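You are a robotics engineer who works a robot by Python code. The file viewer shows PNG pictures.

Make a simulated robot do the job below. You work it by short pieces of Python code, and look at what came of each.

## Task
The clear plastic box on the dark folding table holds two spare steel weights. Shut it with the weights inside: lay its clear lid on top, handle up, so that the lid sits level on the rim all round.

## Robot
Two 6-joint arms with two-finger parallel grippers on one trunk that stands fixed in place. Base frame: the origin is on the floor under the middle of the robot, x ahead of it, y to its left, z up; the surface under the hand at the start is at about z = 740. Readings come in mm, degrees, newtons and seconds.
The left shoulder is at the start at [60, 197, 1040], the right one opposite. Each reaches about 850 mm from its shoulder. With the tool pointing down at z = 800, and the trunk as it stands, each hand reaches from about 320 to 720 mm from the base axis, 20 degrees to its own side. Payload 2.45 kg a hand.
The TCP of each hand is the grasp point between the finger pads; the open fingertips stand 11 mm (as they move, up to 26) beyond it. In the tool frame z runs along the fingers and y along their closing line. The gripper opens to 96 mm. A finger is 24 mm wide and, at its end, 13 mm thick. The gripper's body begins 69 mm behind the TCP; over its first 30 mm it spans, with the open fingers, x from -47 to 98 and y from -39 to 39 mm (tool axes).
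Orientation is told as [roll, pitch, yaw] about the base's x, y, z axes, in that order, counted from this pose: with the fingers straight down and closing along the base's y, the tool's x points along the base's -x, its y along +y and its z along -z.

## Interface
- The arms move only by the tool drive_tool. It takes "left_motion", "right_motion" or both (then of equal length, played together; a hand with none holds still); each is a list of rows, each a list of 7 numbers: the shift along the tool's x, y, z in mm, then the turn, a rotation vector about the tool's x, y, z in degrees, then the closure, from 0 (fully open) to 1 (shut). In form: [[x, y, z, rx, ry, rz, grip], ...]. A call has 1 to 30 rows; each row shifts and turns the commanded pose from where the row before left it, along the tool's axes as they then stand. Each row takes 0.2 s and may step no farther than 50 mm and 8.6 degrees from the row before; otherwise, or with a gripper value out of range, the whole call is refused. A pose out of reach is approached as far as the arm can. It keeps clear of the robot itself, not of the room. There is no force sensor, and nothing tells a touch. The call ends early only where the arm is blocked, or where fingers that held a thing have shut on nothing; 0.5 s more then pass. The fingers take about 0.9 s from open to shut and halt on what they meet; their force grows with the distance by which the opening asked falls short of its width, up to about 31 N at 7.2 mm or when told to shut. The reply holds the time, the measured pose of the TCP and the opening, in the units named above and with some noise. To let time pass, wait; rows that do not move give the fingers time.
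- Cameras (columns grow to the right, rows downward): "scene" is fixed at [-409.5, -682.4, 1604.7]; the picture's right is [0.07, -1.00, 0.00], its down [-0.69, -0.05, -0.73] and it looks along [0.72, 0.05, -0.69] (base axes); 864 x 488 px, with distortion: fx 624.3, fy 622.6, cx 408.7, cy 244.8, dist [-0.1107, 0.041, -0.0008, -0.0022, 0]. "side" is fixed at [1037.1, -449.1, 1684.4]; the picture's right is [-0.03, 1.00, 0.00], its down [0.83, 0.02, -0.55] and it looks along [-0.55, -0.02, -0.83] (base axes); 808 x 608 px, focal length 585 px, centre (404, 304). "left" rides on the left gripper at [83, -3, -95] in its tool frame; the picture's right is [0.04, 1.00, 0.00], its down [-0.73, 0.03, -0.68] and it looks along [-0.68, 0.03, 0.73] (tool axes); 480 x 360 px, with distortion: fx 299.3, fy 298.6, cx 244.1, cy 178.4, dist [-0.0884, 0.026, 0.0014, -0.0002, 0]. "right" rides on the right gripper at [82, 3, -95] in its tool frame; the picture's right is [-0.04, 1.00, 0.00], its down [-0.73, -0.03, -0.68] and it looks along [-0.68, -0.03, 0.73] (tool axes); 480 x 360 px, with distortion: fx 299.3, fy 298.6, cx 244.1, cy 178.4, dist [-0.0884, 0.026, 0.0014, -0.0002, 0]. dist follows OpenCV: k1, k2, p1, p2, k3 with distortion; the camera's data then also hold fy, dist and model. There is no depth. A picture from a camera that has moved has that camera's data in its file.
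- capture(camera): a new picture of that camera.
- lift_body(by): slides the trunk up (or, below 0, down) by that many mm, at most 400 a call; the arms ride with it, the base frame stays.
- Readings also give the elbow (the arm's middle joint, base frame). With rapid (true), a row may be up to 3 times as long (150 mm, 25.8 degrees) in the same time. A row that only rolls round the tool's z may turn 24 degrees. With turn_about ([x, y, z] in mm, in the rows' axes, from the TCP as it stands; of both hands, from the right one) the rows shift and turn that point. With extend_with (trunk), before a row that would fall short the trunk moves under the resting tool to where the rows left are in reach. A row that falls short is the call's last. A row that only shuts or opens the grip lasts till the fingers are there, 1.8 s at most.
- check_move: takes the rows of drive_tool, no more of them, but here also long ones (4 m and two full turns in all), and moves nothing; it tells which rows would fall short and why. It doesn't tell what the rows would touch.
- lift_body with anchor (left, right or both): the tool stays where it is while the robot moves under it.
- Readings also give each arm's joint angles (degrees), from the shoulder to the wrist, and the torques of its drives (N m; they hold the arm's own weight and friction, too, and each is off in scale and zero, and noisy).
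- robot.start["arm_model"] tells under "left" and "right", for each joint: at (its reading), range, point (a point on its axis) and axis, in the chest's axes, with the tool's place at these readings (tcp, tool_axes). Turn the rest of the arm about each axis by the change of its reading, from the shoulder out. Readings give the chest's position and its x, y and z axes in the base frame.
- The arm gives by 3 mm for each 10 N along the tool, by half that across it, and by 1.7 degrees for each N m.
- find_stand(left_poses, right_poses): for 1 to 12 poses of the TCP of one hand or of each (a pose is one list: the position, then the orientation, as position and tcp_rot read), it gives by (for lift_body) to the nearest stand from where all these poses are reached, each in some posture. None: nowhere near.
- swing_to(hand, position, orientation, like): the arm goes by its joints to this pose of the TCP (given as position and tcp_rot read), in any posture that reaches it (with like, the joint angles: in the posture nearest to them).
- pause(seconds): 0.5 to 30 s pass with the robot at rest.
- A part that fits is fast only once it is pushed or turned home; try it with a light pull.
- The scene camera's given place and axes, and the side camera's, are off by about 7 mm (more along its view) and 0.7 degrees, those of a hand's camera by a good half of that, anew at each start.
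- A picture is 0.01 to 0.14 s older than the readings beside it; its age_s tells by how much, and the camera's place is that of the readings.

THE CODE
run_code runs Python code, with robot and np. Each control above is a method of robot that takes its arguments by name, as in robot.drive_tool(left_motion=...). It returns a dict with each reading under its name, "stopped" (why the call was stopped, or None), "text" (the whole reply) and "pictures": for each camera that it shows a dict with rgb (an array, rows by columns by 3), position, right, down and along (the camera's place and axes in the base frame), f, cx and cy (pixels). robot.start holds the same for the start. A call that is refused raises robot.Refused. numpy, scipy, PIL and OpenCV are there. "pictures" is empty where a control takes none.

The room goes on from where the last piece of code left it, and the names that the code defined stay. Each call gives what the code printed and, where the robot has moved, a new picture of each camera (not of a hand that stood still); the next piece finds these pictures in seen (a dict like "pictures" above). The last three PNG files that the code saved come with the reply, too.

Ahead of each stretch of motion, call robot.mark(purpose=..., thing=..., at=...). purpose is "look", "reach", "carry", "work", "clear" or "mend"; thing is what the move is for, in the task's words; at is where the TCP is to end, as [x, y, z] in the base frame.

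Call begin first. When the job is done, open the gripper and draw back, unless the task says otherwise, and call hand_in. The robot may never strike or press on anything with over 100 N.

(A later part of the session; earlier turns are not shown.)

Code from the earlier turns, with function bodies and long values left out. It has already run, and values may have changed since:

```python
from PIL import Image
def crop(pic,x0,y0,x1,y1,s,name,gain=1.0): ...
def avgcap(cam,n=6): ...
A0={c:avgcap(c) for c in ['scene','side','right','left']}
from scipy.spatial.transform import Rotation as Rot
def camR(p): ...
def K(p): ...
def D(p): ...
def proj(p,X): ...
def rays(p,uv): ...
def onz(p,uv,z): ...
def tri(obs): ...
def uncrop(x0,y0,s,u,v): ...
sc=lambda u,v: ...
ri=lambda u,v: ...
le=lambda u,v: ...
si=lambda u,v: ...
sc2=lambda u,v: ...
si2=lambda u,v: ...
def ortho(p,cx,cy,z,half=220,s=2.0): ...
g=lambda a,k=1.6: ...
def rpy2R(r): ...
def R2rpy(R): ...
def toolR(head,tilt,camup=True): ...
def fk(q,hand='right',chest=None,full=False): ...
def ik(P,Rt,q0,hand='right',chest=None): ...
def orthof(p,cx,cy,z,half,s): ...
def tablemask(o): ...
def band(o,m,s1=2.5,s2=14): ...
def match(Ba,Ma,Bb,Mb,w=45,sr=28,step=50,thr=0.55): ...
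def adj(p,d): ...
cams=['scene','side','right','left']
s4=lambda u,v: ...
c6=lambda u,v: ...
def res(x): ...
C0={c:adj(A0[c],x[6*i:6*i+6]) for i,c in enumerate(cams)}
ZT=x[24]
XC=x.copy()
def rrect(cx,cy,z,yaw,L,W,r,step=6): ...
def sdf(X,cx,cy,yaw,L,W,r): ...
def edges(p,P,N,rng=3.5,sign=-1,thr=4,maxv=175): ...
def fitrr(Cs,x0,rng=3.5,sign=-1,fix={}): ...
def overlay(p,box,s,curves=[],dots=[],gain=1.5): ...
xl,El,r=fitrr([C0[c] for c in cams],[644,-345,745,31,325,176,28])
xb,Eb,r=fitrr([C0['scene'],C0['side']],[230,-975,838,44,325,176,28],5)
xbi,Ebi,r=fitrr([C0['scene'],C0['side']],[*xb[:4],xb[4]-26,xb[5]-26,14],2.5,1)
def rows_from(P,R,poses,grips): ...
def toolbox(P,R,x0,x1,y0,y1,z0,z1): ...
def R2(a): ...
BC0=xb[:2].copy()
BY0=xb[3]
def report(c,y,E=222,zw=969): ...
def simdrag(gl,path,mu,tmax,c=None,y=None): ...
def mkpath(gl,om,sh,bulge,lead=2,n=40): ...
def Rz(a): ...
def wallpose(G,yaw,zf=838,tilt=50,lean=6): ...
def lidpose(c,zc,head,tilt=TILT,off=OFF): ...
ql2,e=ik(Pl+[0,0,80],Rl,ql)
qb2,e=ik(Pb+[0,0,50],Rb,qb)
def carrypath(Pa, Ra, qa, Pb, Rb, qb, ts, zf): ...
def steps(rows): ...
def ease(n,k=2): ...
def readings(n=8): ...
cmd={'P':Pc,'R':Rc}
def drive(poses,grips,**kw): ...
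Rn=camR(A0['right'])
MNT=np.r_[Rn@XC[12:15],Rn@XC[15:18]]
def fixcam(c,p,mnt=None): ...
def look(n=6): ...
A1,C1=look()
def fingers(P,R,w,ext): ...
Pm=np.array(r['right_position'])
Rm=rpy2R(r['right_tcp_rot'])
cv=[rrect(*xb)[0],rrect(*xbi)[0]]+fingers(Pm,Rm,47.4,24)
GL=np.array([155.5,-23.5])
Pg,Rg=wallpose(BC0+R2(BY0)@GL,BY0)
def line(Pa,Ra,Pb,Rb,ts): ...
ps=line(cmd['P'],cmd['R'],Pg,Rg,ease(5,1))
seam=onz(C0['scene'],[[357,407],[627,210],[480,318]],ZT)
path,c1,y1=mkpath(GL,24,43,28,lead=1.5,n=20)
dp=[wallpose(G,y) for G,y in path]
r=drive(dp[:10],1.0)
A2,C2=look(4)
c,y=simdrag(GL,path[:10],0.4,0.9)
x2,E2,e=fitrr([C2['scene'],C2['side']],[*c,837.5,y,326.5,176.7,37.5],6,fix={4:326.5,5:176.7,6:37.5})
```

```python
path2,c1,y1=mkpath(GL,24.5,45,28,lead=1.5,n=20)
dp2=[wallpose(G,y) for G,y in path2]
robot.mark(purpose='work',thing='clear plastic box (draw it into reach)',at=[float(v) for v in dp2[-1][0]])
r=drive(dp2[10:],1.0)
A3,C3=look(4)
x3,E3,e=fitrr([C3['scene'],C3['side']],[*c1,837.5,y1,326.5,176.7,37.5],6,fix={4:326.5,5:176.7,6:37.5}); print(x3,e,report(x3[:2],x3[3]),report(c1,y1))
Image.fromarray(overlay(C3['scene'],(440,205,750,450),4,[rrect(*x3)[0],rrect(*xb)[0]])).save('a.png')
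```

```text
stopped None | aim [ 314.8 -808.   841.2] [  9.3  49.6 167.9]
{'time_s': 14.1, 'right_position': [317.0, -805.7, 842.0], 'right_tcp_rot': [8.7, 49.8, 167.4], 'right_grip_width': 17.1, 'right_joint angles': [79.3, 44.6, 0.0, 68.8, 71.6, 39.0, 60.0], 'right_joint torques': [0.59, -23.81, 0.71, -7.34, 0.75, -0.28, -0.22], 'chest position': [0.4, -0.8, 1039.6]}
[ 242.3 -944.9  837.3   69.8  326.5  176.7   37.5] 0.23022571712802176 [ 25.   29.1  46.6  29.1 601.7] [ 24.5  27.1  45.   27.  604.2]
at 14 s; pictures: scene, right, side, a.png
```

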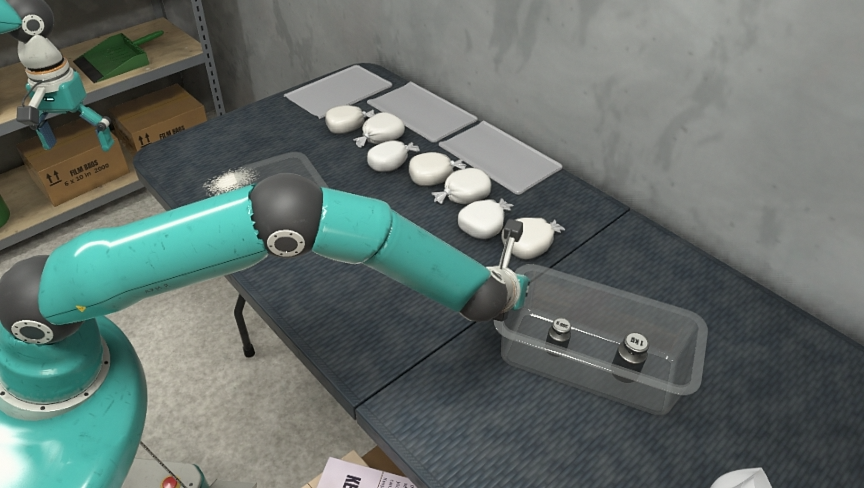

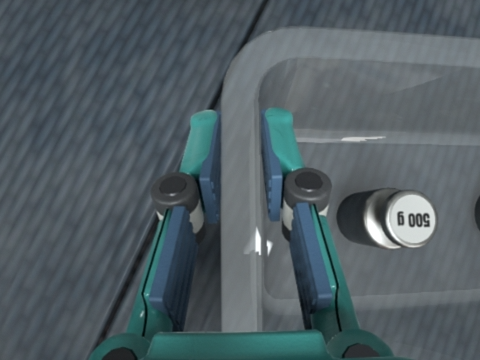

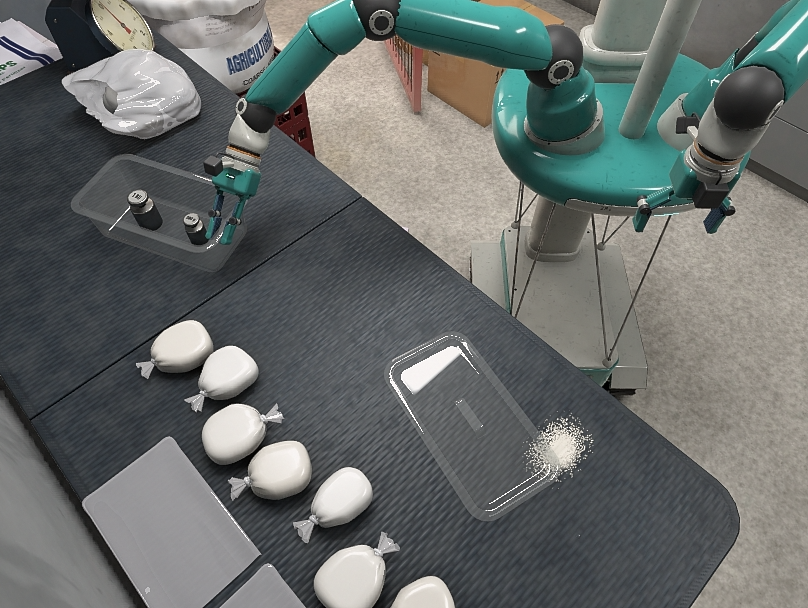

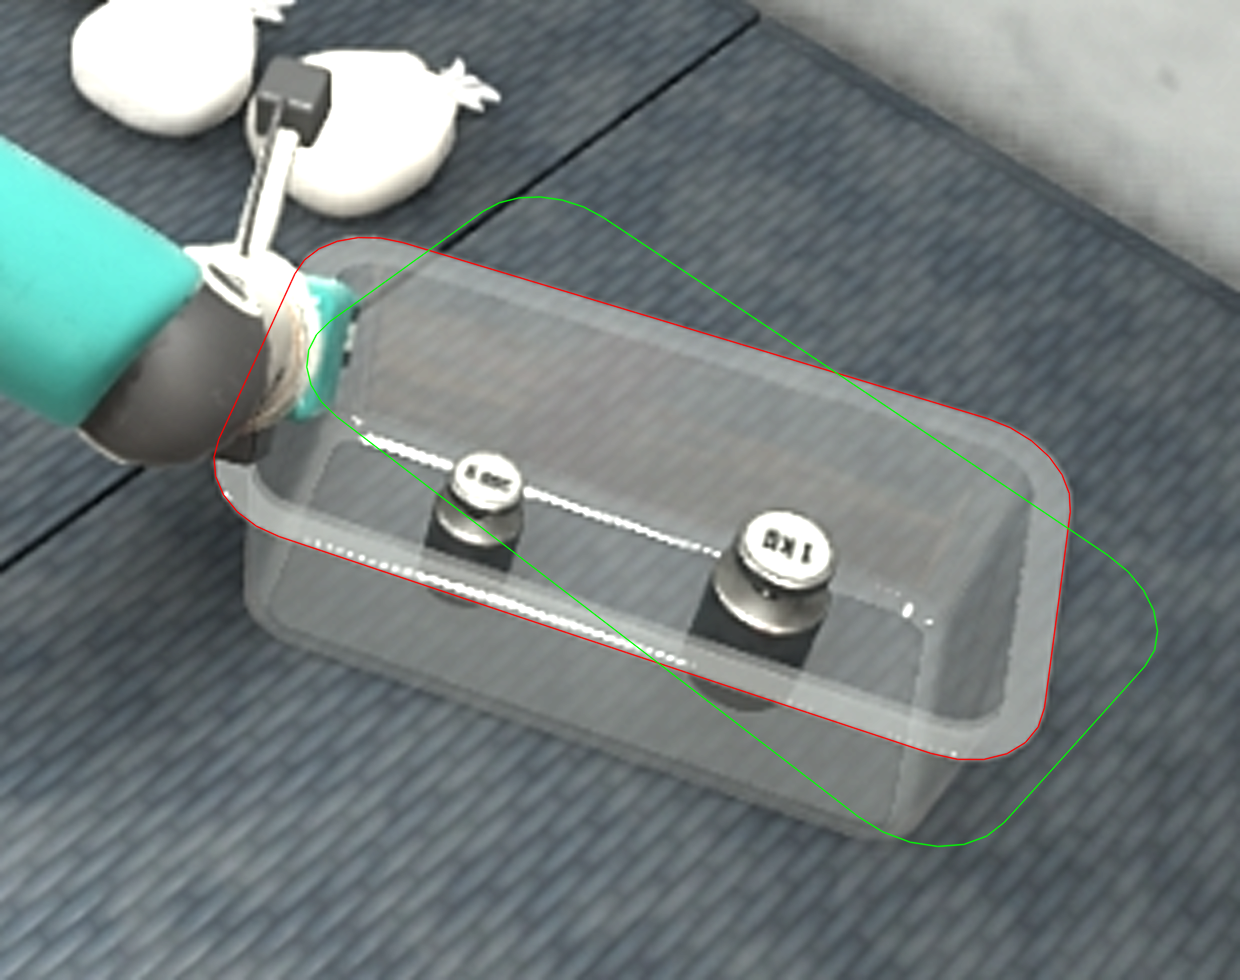

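```python
P,R=cmd['P'],cmd['R']
Pup=P+[0,0,52]+12*(Rz(x3[3])@[0.4,1,0])
Pl,Rl=lidpose(xl[:2],ZT+4.5,xl[3]); Plp=Pl+[0,0,38]-12*(Rz(xl[3])@[1,0,0])
p1=[(P,R)]+line(P,R,Pup,R,ease(3,1))
ts=ease(16,2)
p2=[(p+np.array([0,0,32])*np.sin(np.pi*t),rr) for (p,rr),t in zip(line(Pup,R,Plp,Rl,ts),ts)]
rows=rows_from(P,R,p1+p2,[0.55]*30); ck=robot.check_move(right_motion=rows)['text']; print(steps(rows),ck)
assert 'every row' in ck
robot.mark(purpose='clear',thing='clear plastic box',at=[float(v) for v in Pup])
r=drive(p1,0.55)
assert r['stopped'] is None
robot.mark(purpose='reach',thing='clear lid',at=[float(v) for v in Pl])
r=drive(p2,0.55); r4=r
A4,C4=look(6)
Pm=np.array(r['right_position']);Rm=rpy2R(r['right_tcp_rot'])
def handle(c,yaw,z0,h=12.6,a=30,b=40,w=9):
    pts=[(-b,-w,0),(-a,-w,h),(a,-w,h),(b,-w,0),(b,w,0),(a,w,h),(a,-w,h),(a,w,h),(-a,w,h),(-a,-w,h),(-a,w,h),(-b,w,0)]
    return np.r_[c,z0]+np.array(pts)@Rz(yaw).T
cv=[rrect(*xl)[0],handle(xl[:2],xl[3],740.4)]+fingers(Pm,Rm,r['right_grip_width'],24.5)
Image.fromarray(overlay(C4['right'],(0,0,480,360),3,cv,gain=1.3)).save('a.png')
print('lid',fitrr([C4['right']],xl,8,fix={4:325,5:176.3,6:37})[::2],xl)
x4,E4,e=fitrr([C4['scene'],C4['side']],x3,4); print('box',x4,e,report(x4[:2],x4[3]))
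```

```text
(np.float64(40.052163317360275), np.float64(3.8275430010650253)) every row is in reach
stopped None | aim [ 305.2 -799.4  893.2] [  9.3  49.6 167.9]
{'time_s': 15.7, 'right_position': [306.6, -799.6, 894.3], 'right_tcp_rot': [8.8, 49.8, 167.4], 'right_grip_width': 42.9, 'right_joint angles': [79.9, 37.2, 0.0, 73.2, 68.2, 40.6, 64.1], 'right_joint torques': [-1.15, -22.55, 0.66, -5.24, 0.68, 0.5, -0.12], 'chest position': [0.2, -1.5, 1039.6]}
stopped None | aim [ 609.6 -365.9  804. ] [   0.    62.  -147.8]
{'time_s': 19.5, 'right_position': [612.8, -364.7, 804.8], 'right_tcp_rot': [0.3, 62.1, -147.6], 'right_grip_width': 42.9, 'right_joint angles': [37.9, 52.5, 0.0, 90.1, 87.2, 43.1, 28.0], 'right_joint torques': [-5.04, -20.39, 0.61, -3.24, 0.38, 1.17, -0.09], 'chest position': [0.4, -1.3, 1039.6]}
lid (array([ 644.7, -345.4,  744.7,   32.1,  325. ,  176.3,   37. ]), np.float64(0.08536517538614419)) [ 642.3 -345.4  742.3   32.2  325.   176.6   36.8]
box [ 242.2 -945.6  837.3   69.7  325.8  176.3   36.6] 0.1838561981474669 [ 24.9  28.4  46.   28.6 602.3]
at 20 s; pictures: scene, right, side, a.png
```

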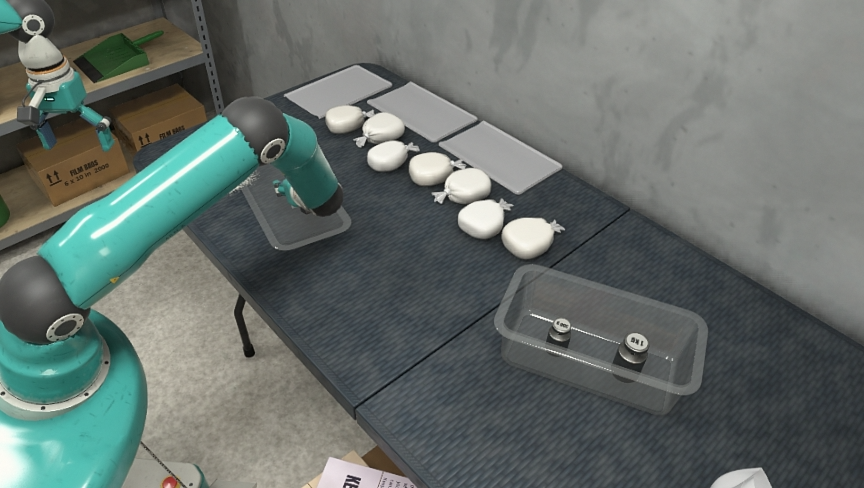

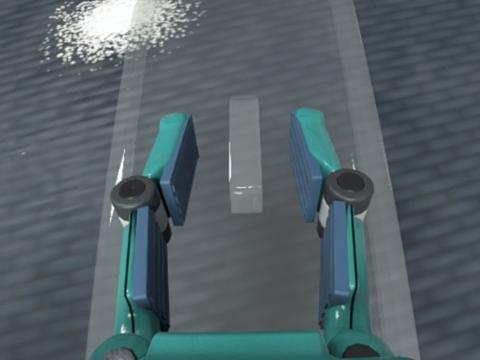

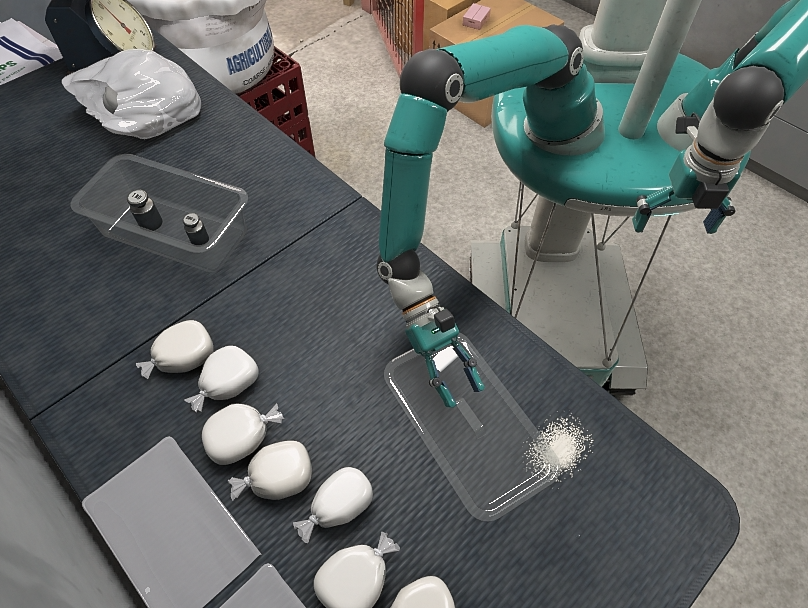

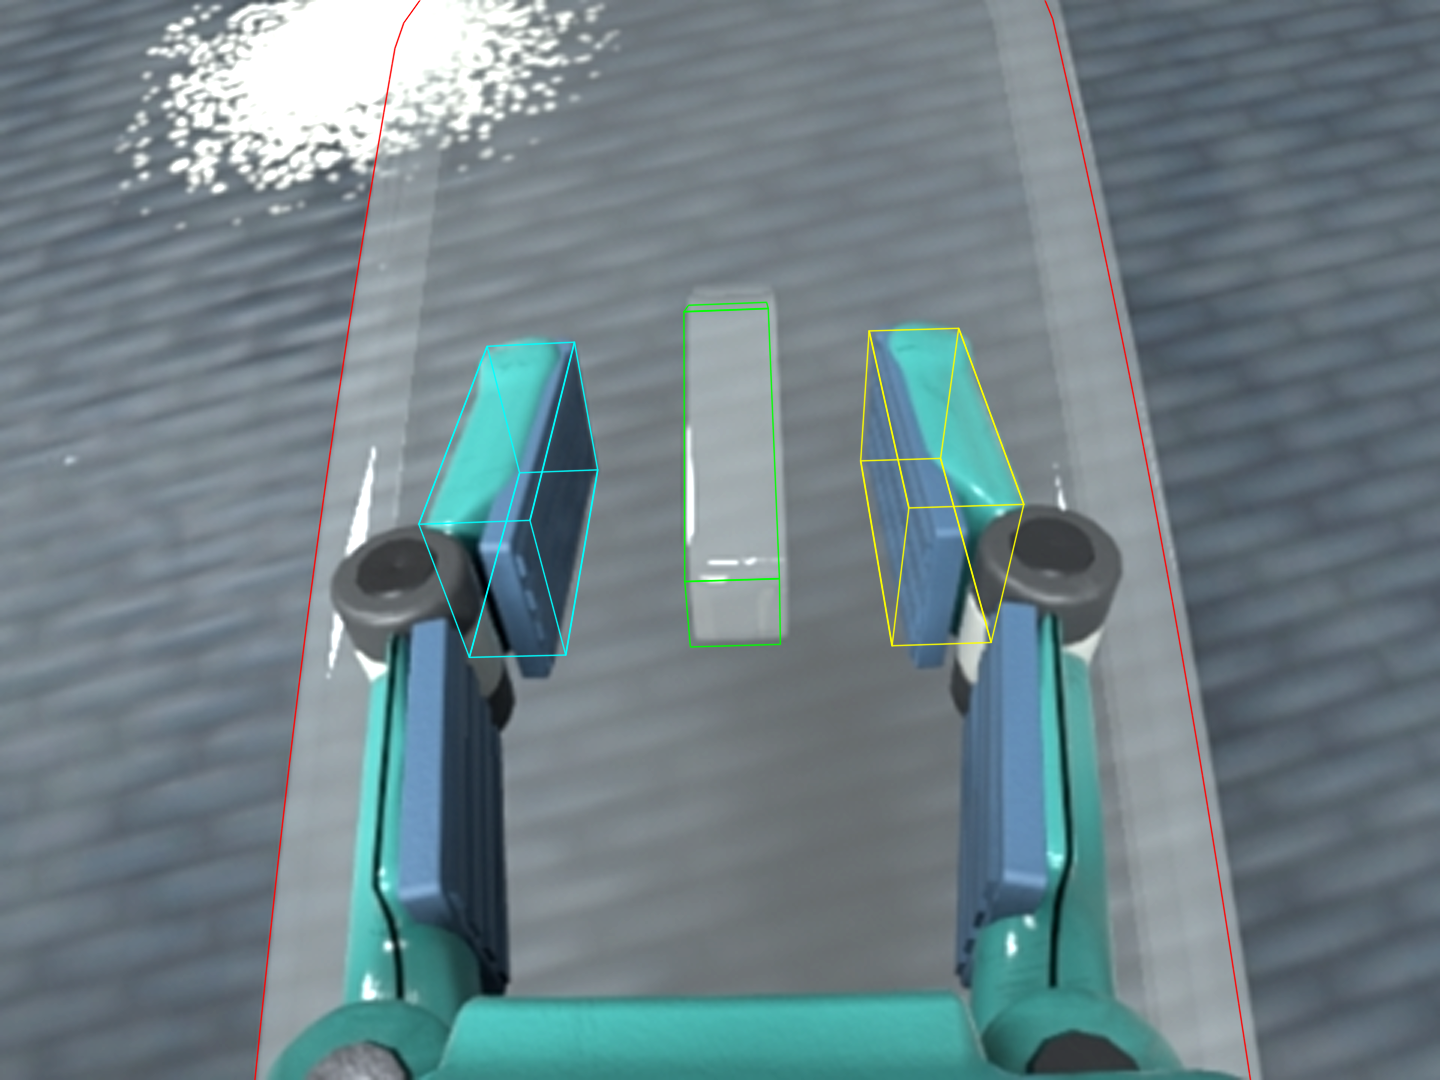

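```python
Pl,Rl=lidpose(xl[:2]+R2(xl[3])@[0,-0.4],ZT+4.5,xl[3],off=9)
robot.mark(purpose='reach',thing='clear lid',at=[float(v) for v in Pl])
ps=line(cmd['P'],cmd['R'],Pl,Rl,[0.2,0.55,0.85,1.0])
r=drive(ps+[(Pl,Rl)],[0.55,0.6,0.65,0.65,1.0]); r5=r
A5,C5=look(6)
Pm=np.array(r['right_position']);Rm=rpy2R(r['right_tcp_rot'])
cv=[rrect(*xl)[0],handle(xl[:2],xl[3],740.4)]+fingers(Pm,Rm,r['right_grip_width'],25.7)
Image.fromarray(overlay(C5['right'],(0,0,480,360),3,cv,gain=1.3)).save('a.png')
Image.fromarray(overlay(C5['side'],(370,310,610,540),5,cv[:1],gain=1.4)).save('b.png')
print('lid',fitrr([C5['right']],xl,8,fix={4:325,5:176.3,6:37})[::2],fitrr([C5['side']],xl,4,fix={2:742.3})[::2],fitrr([C0['side']],xl,4,fix={2:742.3})[::2])
```

```text
stopped None | aim [ 620.4 -359.6  766. ] [   0.    62.  -147.8]
{'time_s': 21.8, 'right_position': [622.5, -359.1, 768.5], 'right_tcp_rot': [-0.2, 62.1, -147.7], 'right_grip_width': 17.9, 'right_joint angles': [37.9, 58.7, 0.0, 84.9, 88.0, 43.2, 26.7], 'right_joint torques': [-4.53, -18.29, 0.71, -2.71, -0.03, 0.59, 0.03], 'chest position': [0.3, -1.2, 1039.6]}
lid (array([ 660.7, -336. ,  744.3,   32. ,  325. ,  176.3,   37. ]), np.float64(0.03453092022266446)) (array([ 642.5, -346.3,  742.3,   32. ,  325.9,  176.3,   36.6]), np.float64(0.06261370145751854)) (array([ 641.8, -345.9,  742.3,   32.1,  325.5,  176.4,   36.2]), np.float64(0.049224657562479734))
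at 22 s; pictures: scene, right, side, a.png, b.png
```

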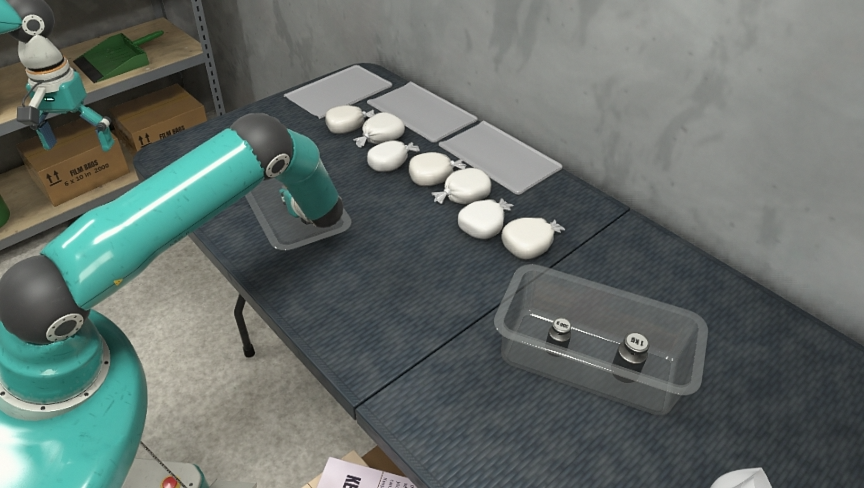

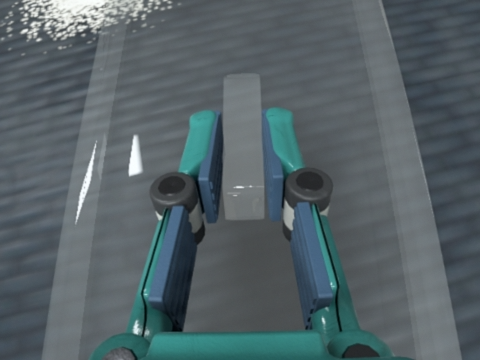

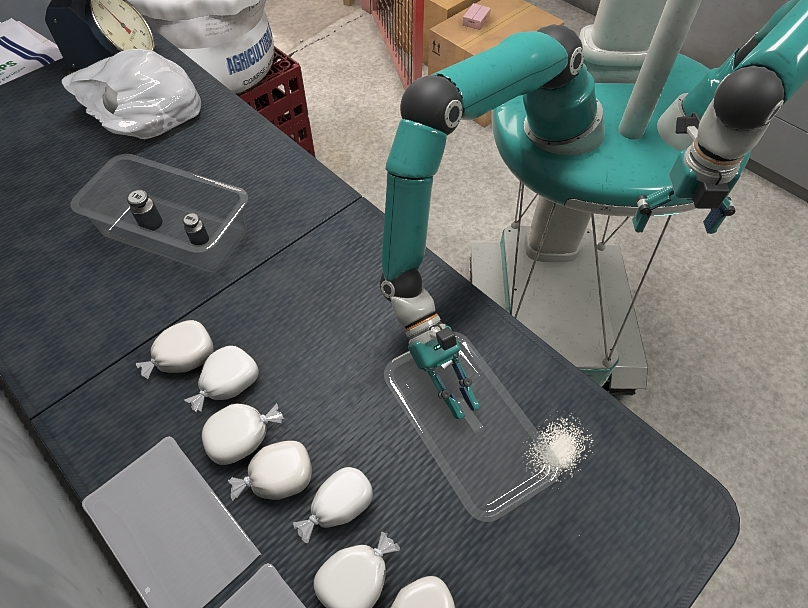

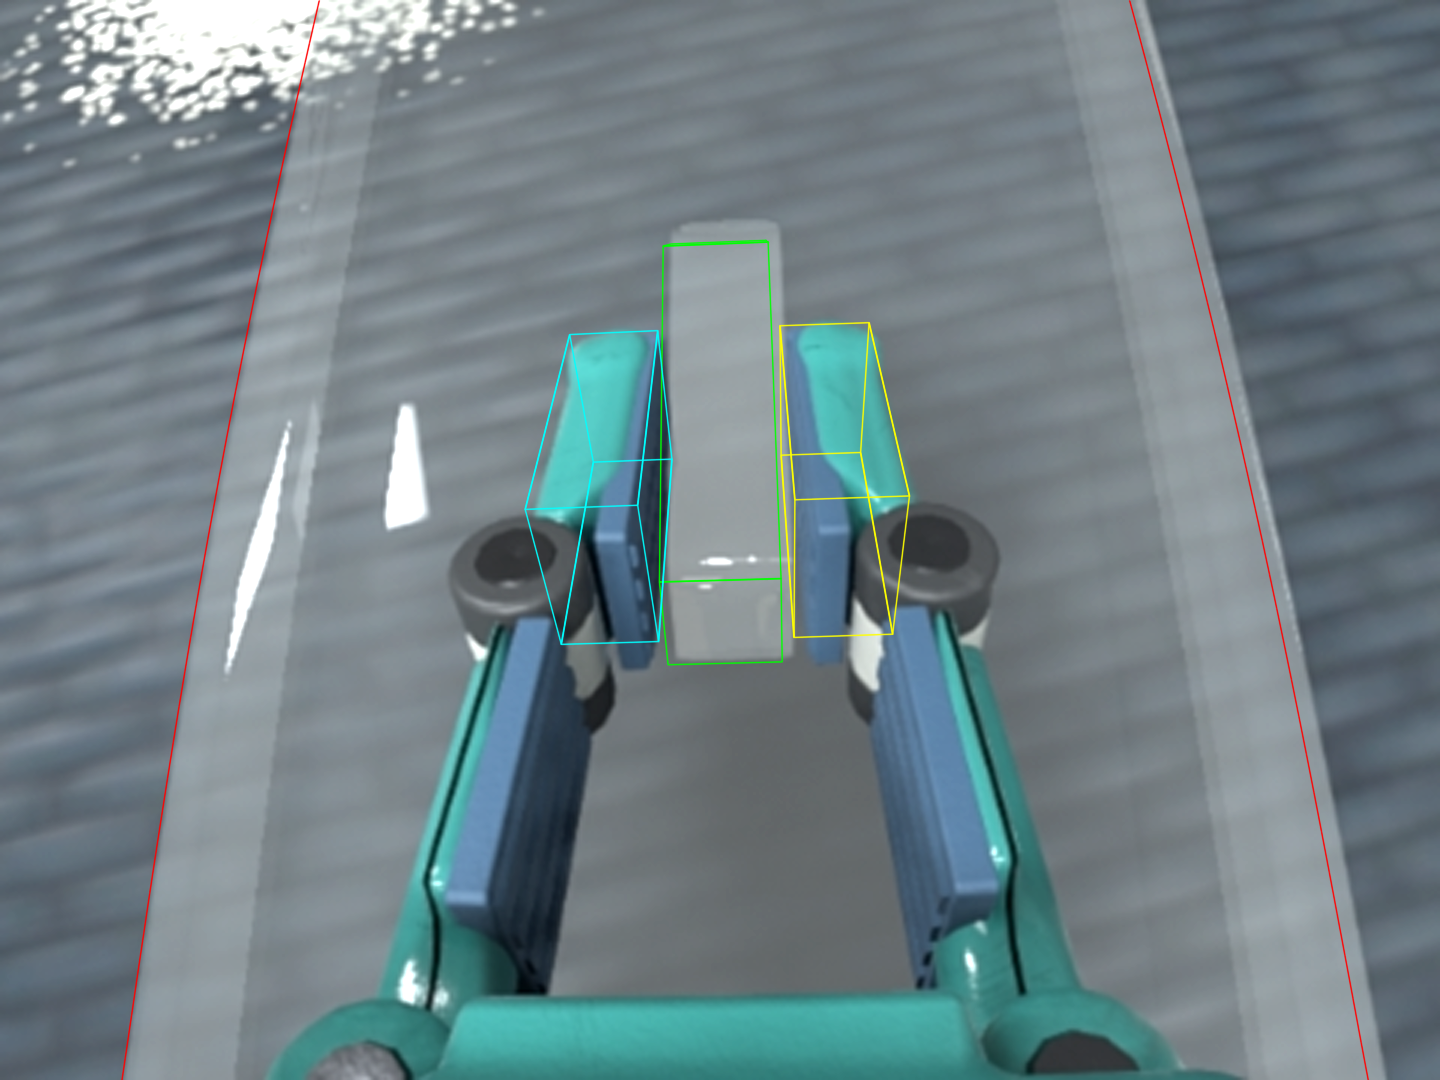

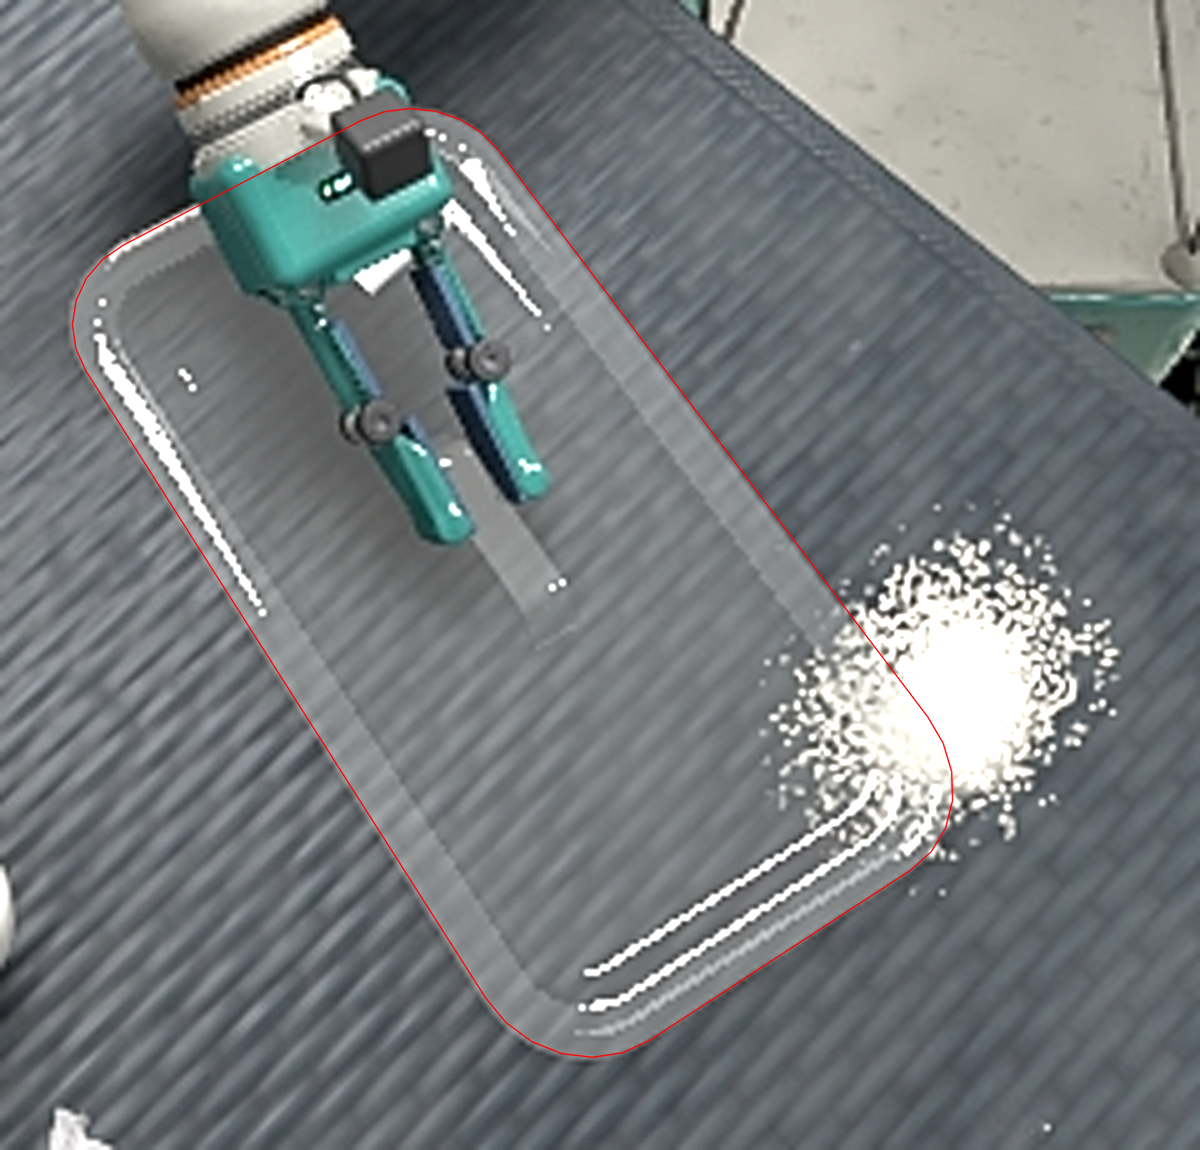

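```python
LC=xl[:2]+[0.7,-0.4]; LY=xl[3]-0.1
def placepose(c,yaw,dz):
    Q=Rz(yaw-180-LY); return np.r_[c,0]+Q@(Pl-np.r_[LC,0])+[0,0,dz],Q@Rl
Pb,Rb=placepose(x4[:2],x4[3],97); print(Pb)
robot.mark(purpose='carry',thing='clear lid',at=[float(v) for v in Pb])
r=drive(line(Pl,Rl,Pl+[0,0,70],Rl,[0.06,0.22,0.5,0.8,1.0]),1.0); r6=r
A6,C6=look(4)
Image.fromarray(np.hstack([g(A6['right']['rgb'],1.3),np.clip(128+3*(A6['right']['rgbf']-A5['right']['rgbf']),0,255).astype(np.uint8)])).resize((1920,720)).save('a.png')
xx=xl.copy();xx[2]+=70
print(fitrr([C6['right']],xx,8,fix={4:325,5:176.3,6:37,0:643})[::2],fitrr([C6['side'],C6['scene']],xx,4)[::2])
Image.fromarray(overlay(C6['side'],(370,290,610,520),5,[rrect(*xx)[0]],gain=1.4)).save('b.png')
```

```text
[ 251.6 -920.9  863. ]
stopped None | aim [ 620.4 -359.6  836. ] [   0.    62.  -147.8]
{'time_s': 23.2, 'right_position': [620.2, -360.4, 839.3], 'right_tcp_rot': [-0.1, 62.1, -147.9], 'right_grip_width': 17.9, 'right_joint angles': [35.9, 48.6, 0.0, 90.8, 85.0, 42.1, 33.0], 'right_joint torques': [-5.38, -20.66, 0.71, -4.33, 0.49, 1.49, -0.08], 'chest position': [0.5, -1.3, 1039.6]}
(array([ 643. , -348.3,  813.3,   31.9,  325. ,  176.3,   37. ]), np.float64(0.04170557279168463)) (array([ 641.8, -347.7,  812. ,   31.9,  324.5,  176.5,   36.3]), np.float64(0.1195961774321006))
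at 23 s; pictures: scene, right, side, a.png, b.png
```

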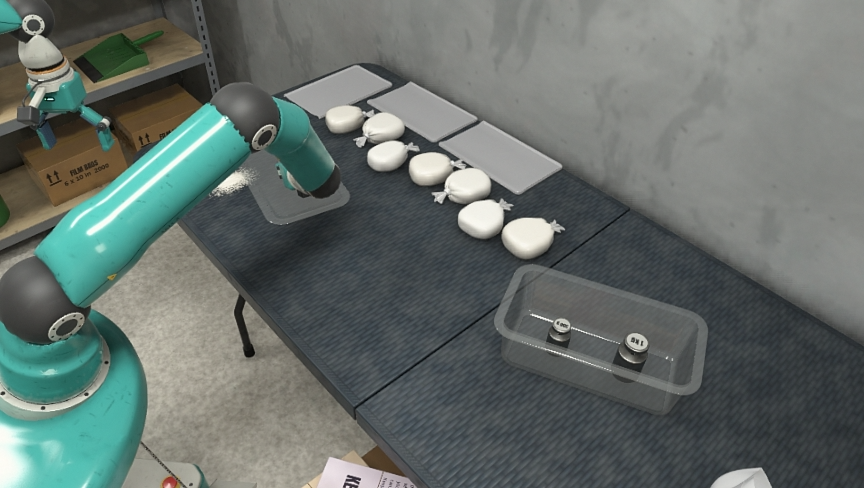

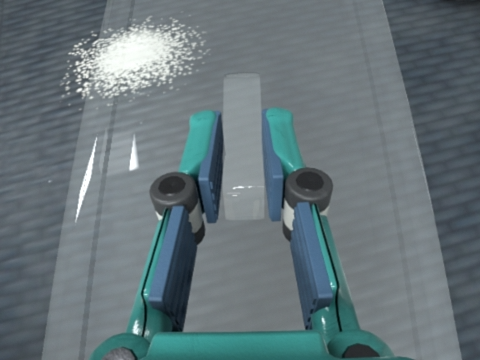

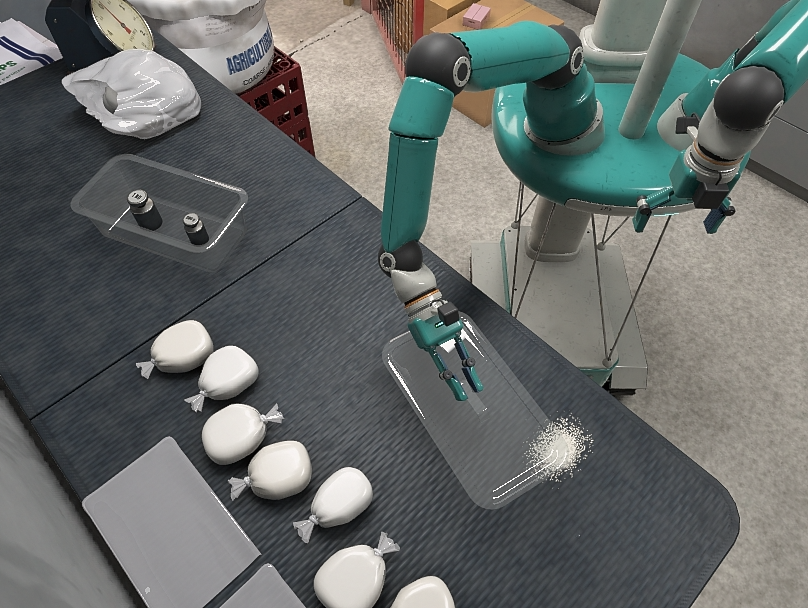

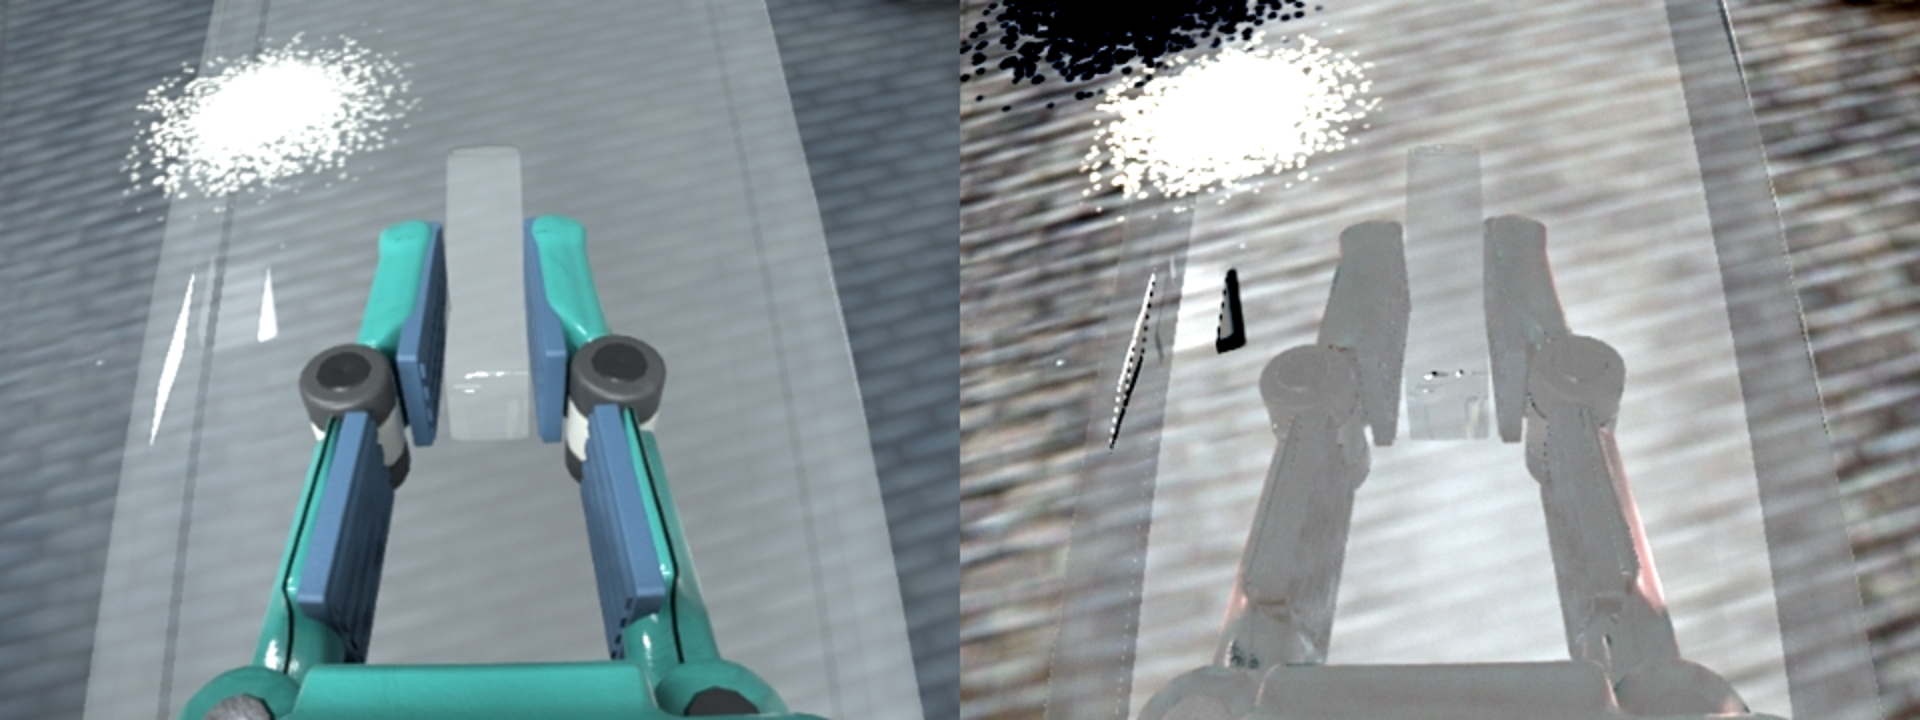

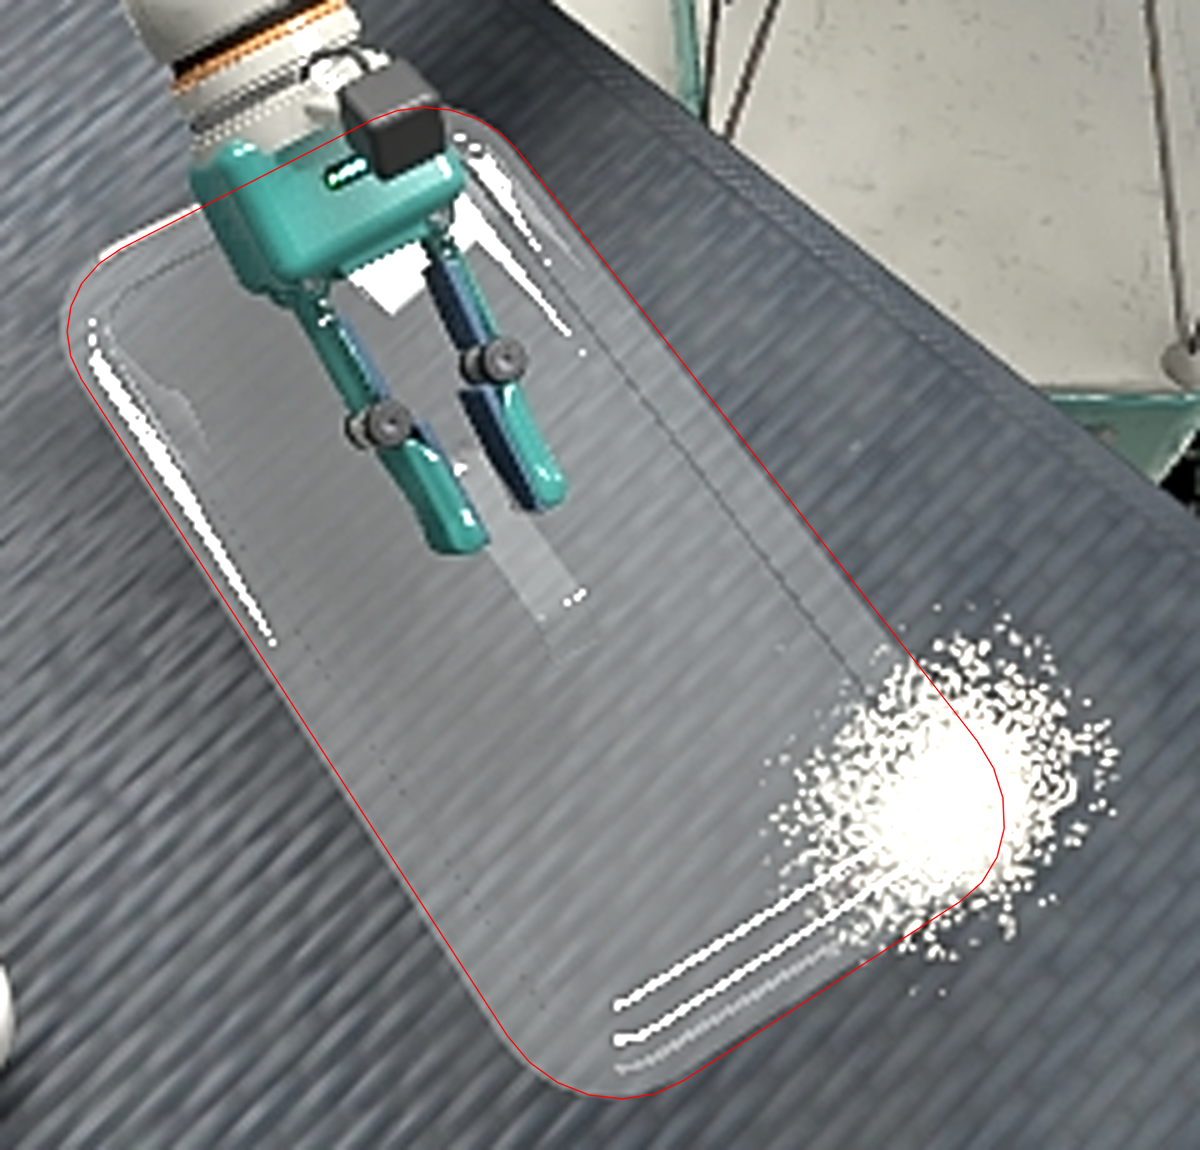

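```python
print('bag centres',tri([(C0['scene'],np.array([527,238.])),(C0['side'],np.array([181,346.]))])[0],tri([(C0['scene'],np.array([386,156.])),(C0['side'],np.array([342,497.]))])[0])
Pa=cmd['P']; Ph=Pb+[0,0,25]
qa,e1=ik(Pa,Rl,ql2); qh,e2=ik(Ph,Rb,qb2); print(qa,qh,e1,e2)
ts=ease(27,3)
cp=carrypath(Pa,Rl,qa,Ph,Rb,qh,ts,lambda t:Pa[2]+(Ph[2]-Pa[2])*t+55*np.sin(np.pi*t))
for P,R,q,e in cp[::3]: print(P,q,round(e,2))
ps=[(P,R) for P,R,q,e in cp]; ps[-1]=(Ph,Rb)
rows=rows_from(cmd['P'],cmd['R'],ps+[(Pb,Rb)],[1]*30); ck=robot.check_move(right_motion=rows)['text']; print(steps(rows),ck)
assert 'every row' in ck and steps(rows)[0]<50 and steps(rows)[1]<8.6
robot.mark(purpose='carry',thing='clear lid',at=[float(v) for v in Pb])
r=drive(ps,1.0); r7=r
A7,C7=look(6)
xx=x4.copy();xx[2]=742.3+97+25
cv=[rrect(*xx)[0],rrect(*x4)[0]]
Image.fromarray(overlay(C7['right'],(0,0,480,360),3,cv,gain=1.3)).save('a.png')
Image.fromarray(overlay(C7['scene'],(470,230,740,430),5,cv)).save('b.png')
Image.fromarray(overlay(C7['side'],(50,125,270,285),6,cv)).save('c.png')
```

```text
bag centres [ 525.3 -857.9  758.9] [ 786.  -546.7  758.6]
[35.7 49.1  0.  91.1 86.1 41.7 31.9] [ 63.6  55.9   0.   45.2  91.5 -43.7 103.5] 1.6014588260833634e-13 1.1445509413944951e-12
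[ 627.9 -368.4  838.3] [35.7 49.5  0.  89.3 86.1 41.1 33.5] 0.0
[ 673.  -448.6  859.1] [36.6 51.6  0.  76.4 86.6 34.9 45.5] 0.0
[ 688.1 -555.1  884.2] [39.1 53.   0.  64.8 87.3 25.3 57.2] 0.0
[ 667.2 -655.6  903.8] [42.3 53.5  0.  57.  88.  14.7 66.2] 0.0
[ 619.4 -745.5  915.8] [45.8 53.9  0.  51.3 88.7  3.4 73.7] 0.0
[ 550.6 -820.8  919.5] [49.7 54.6  0.  46.9 89.3 -8.1 80.4] 0.0
[ 465.8 -877.5  915.3] [ 53.8  55.6   0.   43.8  90.  -19.6  86.8] 0.0
[ 370.  -912.3  904.7] [ 58.2  56.3   0.   42.5  90.7 -30.9  93.7] 0.0
[ 277.1 -922.3  891.8] [ 62.5  56.2   0.   44.1  91.3 -41.  101.2] 0.0
(np.float64(40.14478775626749), np.float64(5.930431114024834)) every row is in reach
stopped None | aim [ 251.6 -920.9  888. ] [ 0.  62.  69.8]
{'time_s': 29.0, 'right_position': [251.6, -921.2, 888.3], 'right_tcp_rot': [-0.1, 61.8, 69.7], 'right_grip_width': 17.9, 'right_joint angles': [63.7, 55.6, 0.0, 44.9, 92.4, -43.5, 102.5], 'right_joint torques': [-2.75, -26.46, 0.71, -6.66, -1.16, -0.22, -0.06], 'chest position': [0.4, -1.6, 1039.6]}
at 29 s; pictures: scene, right, side, a.png, b.png, c.png
```

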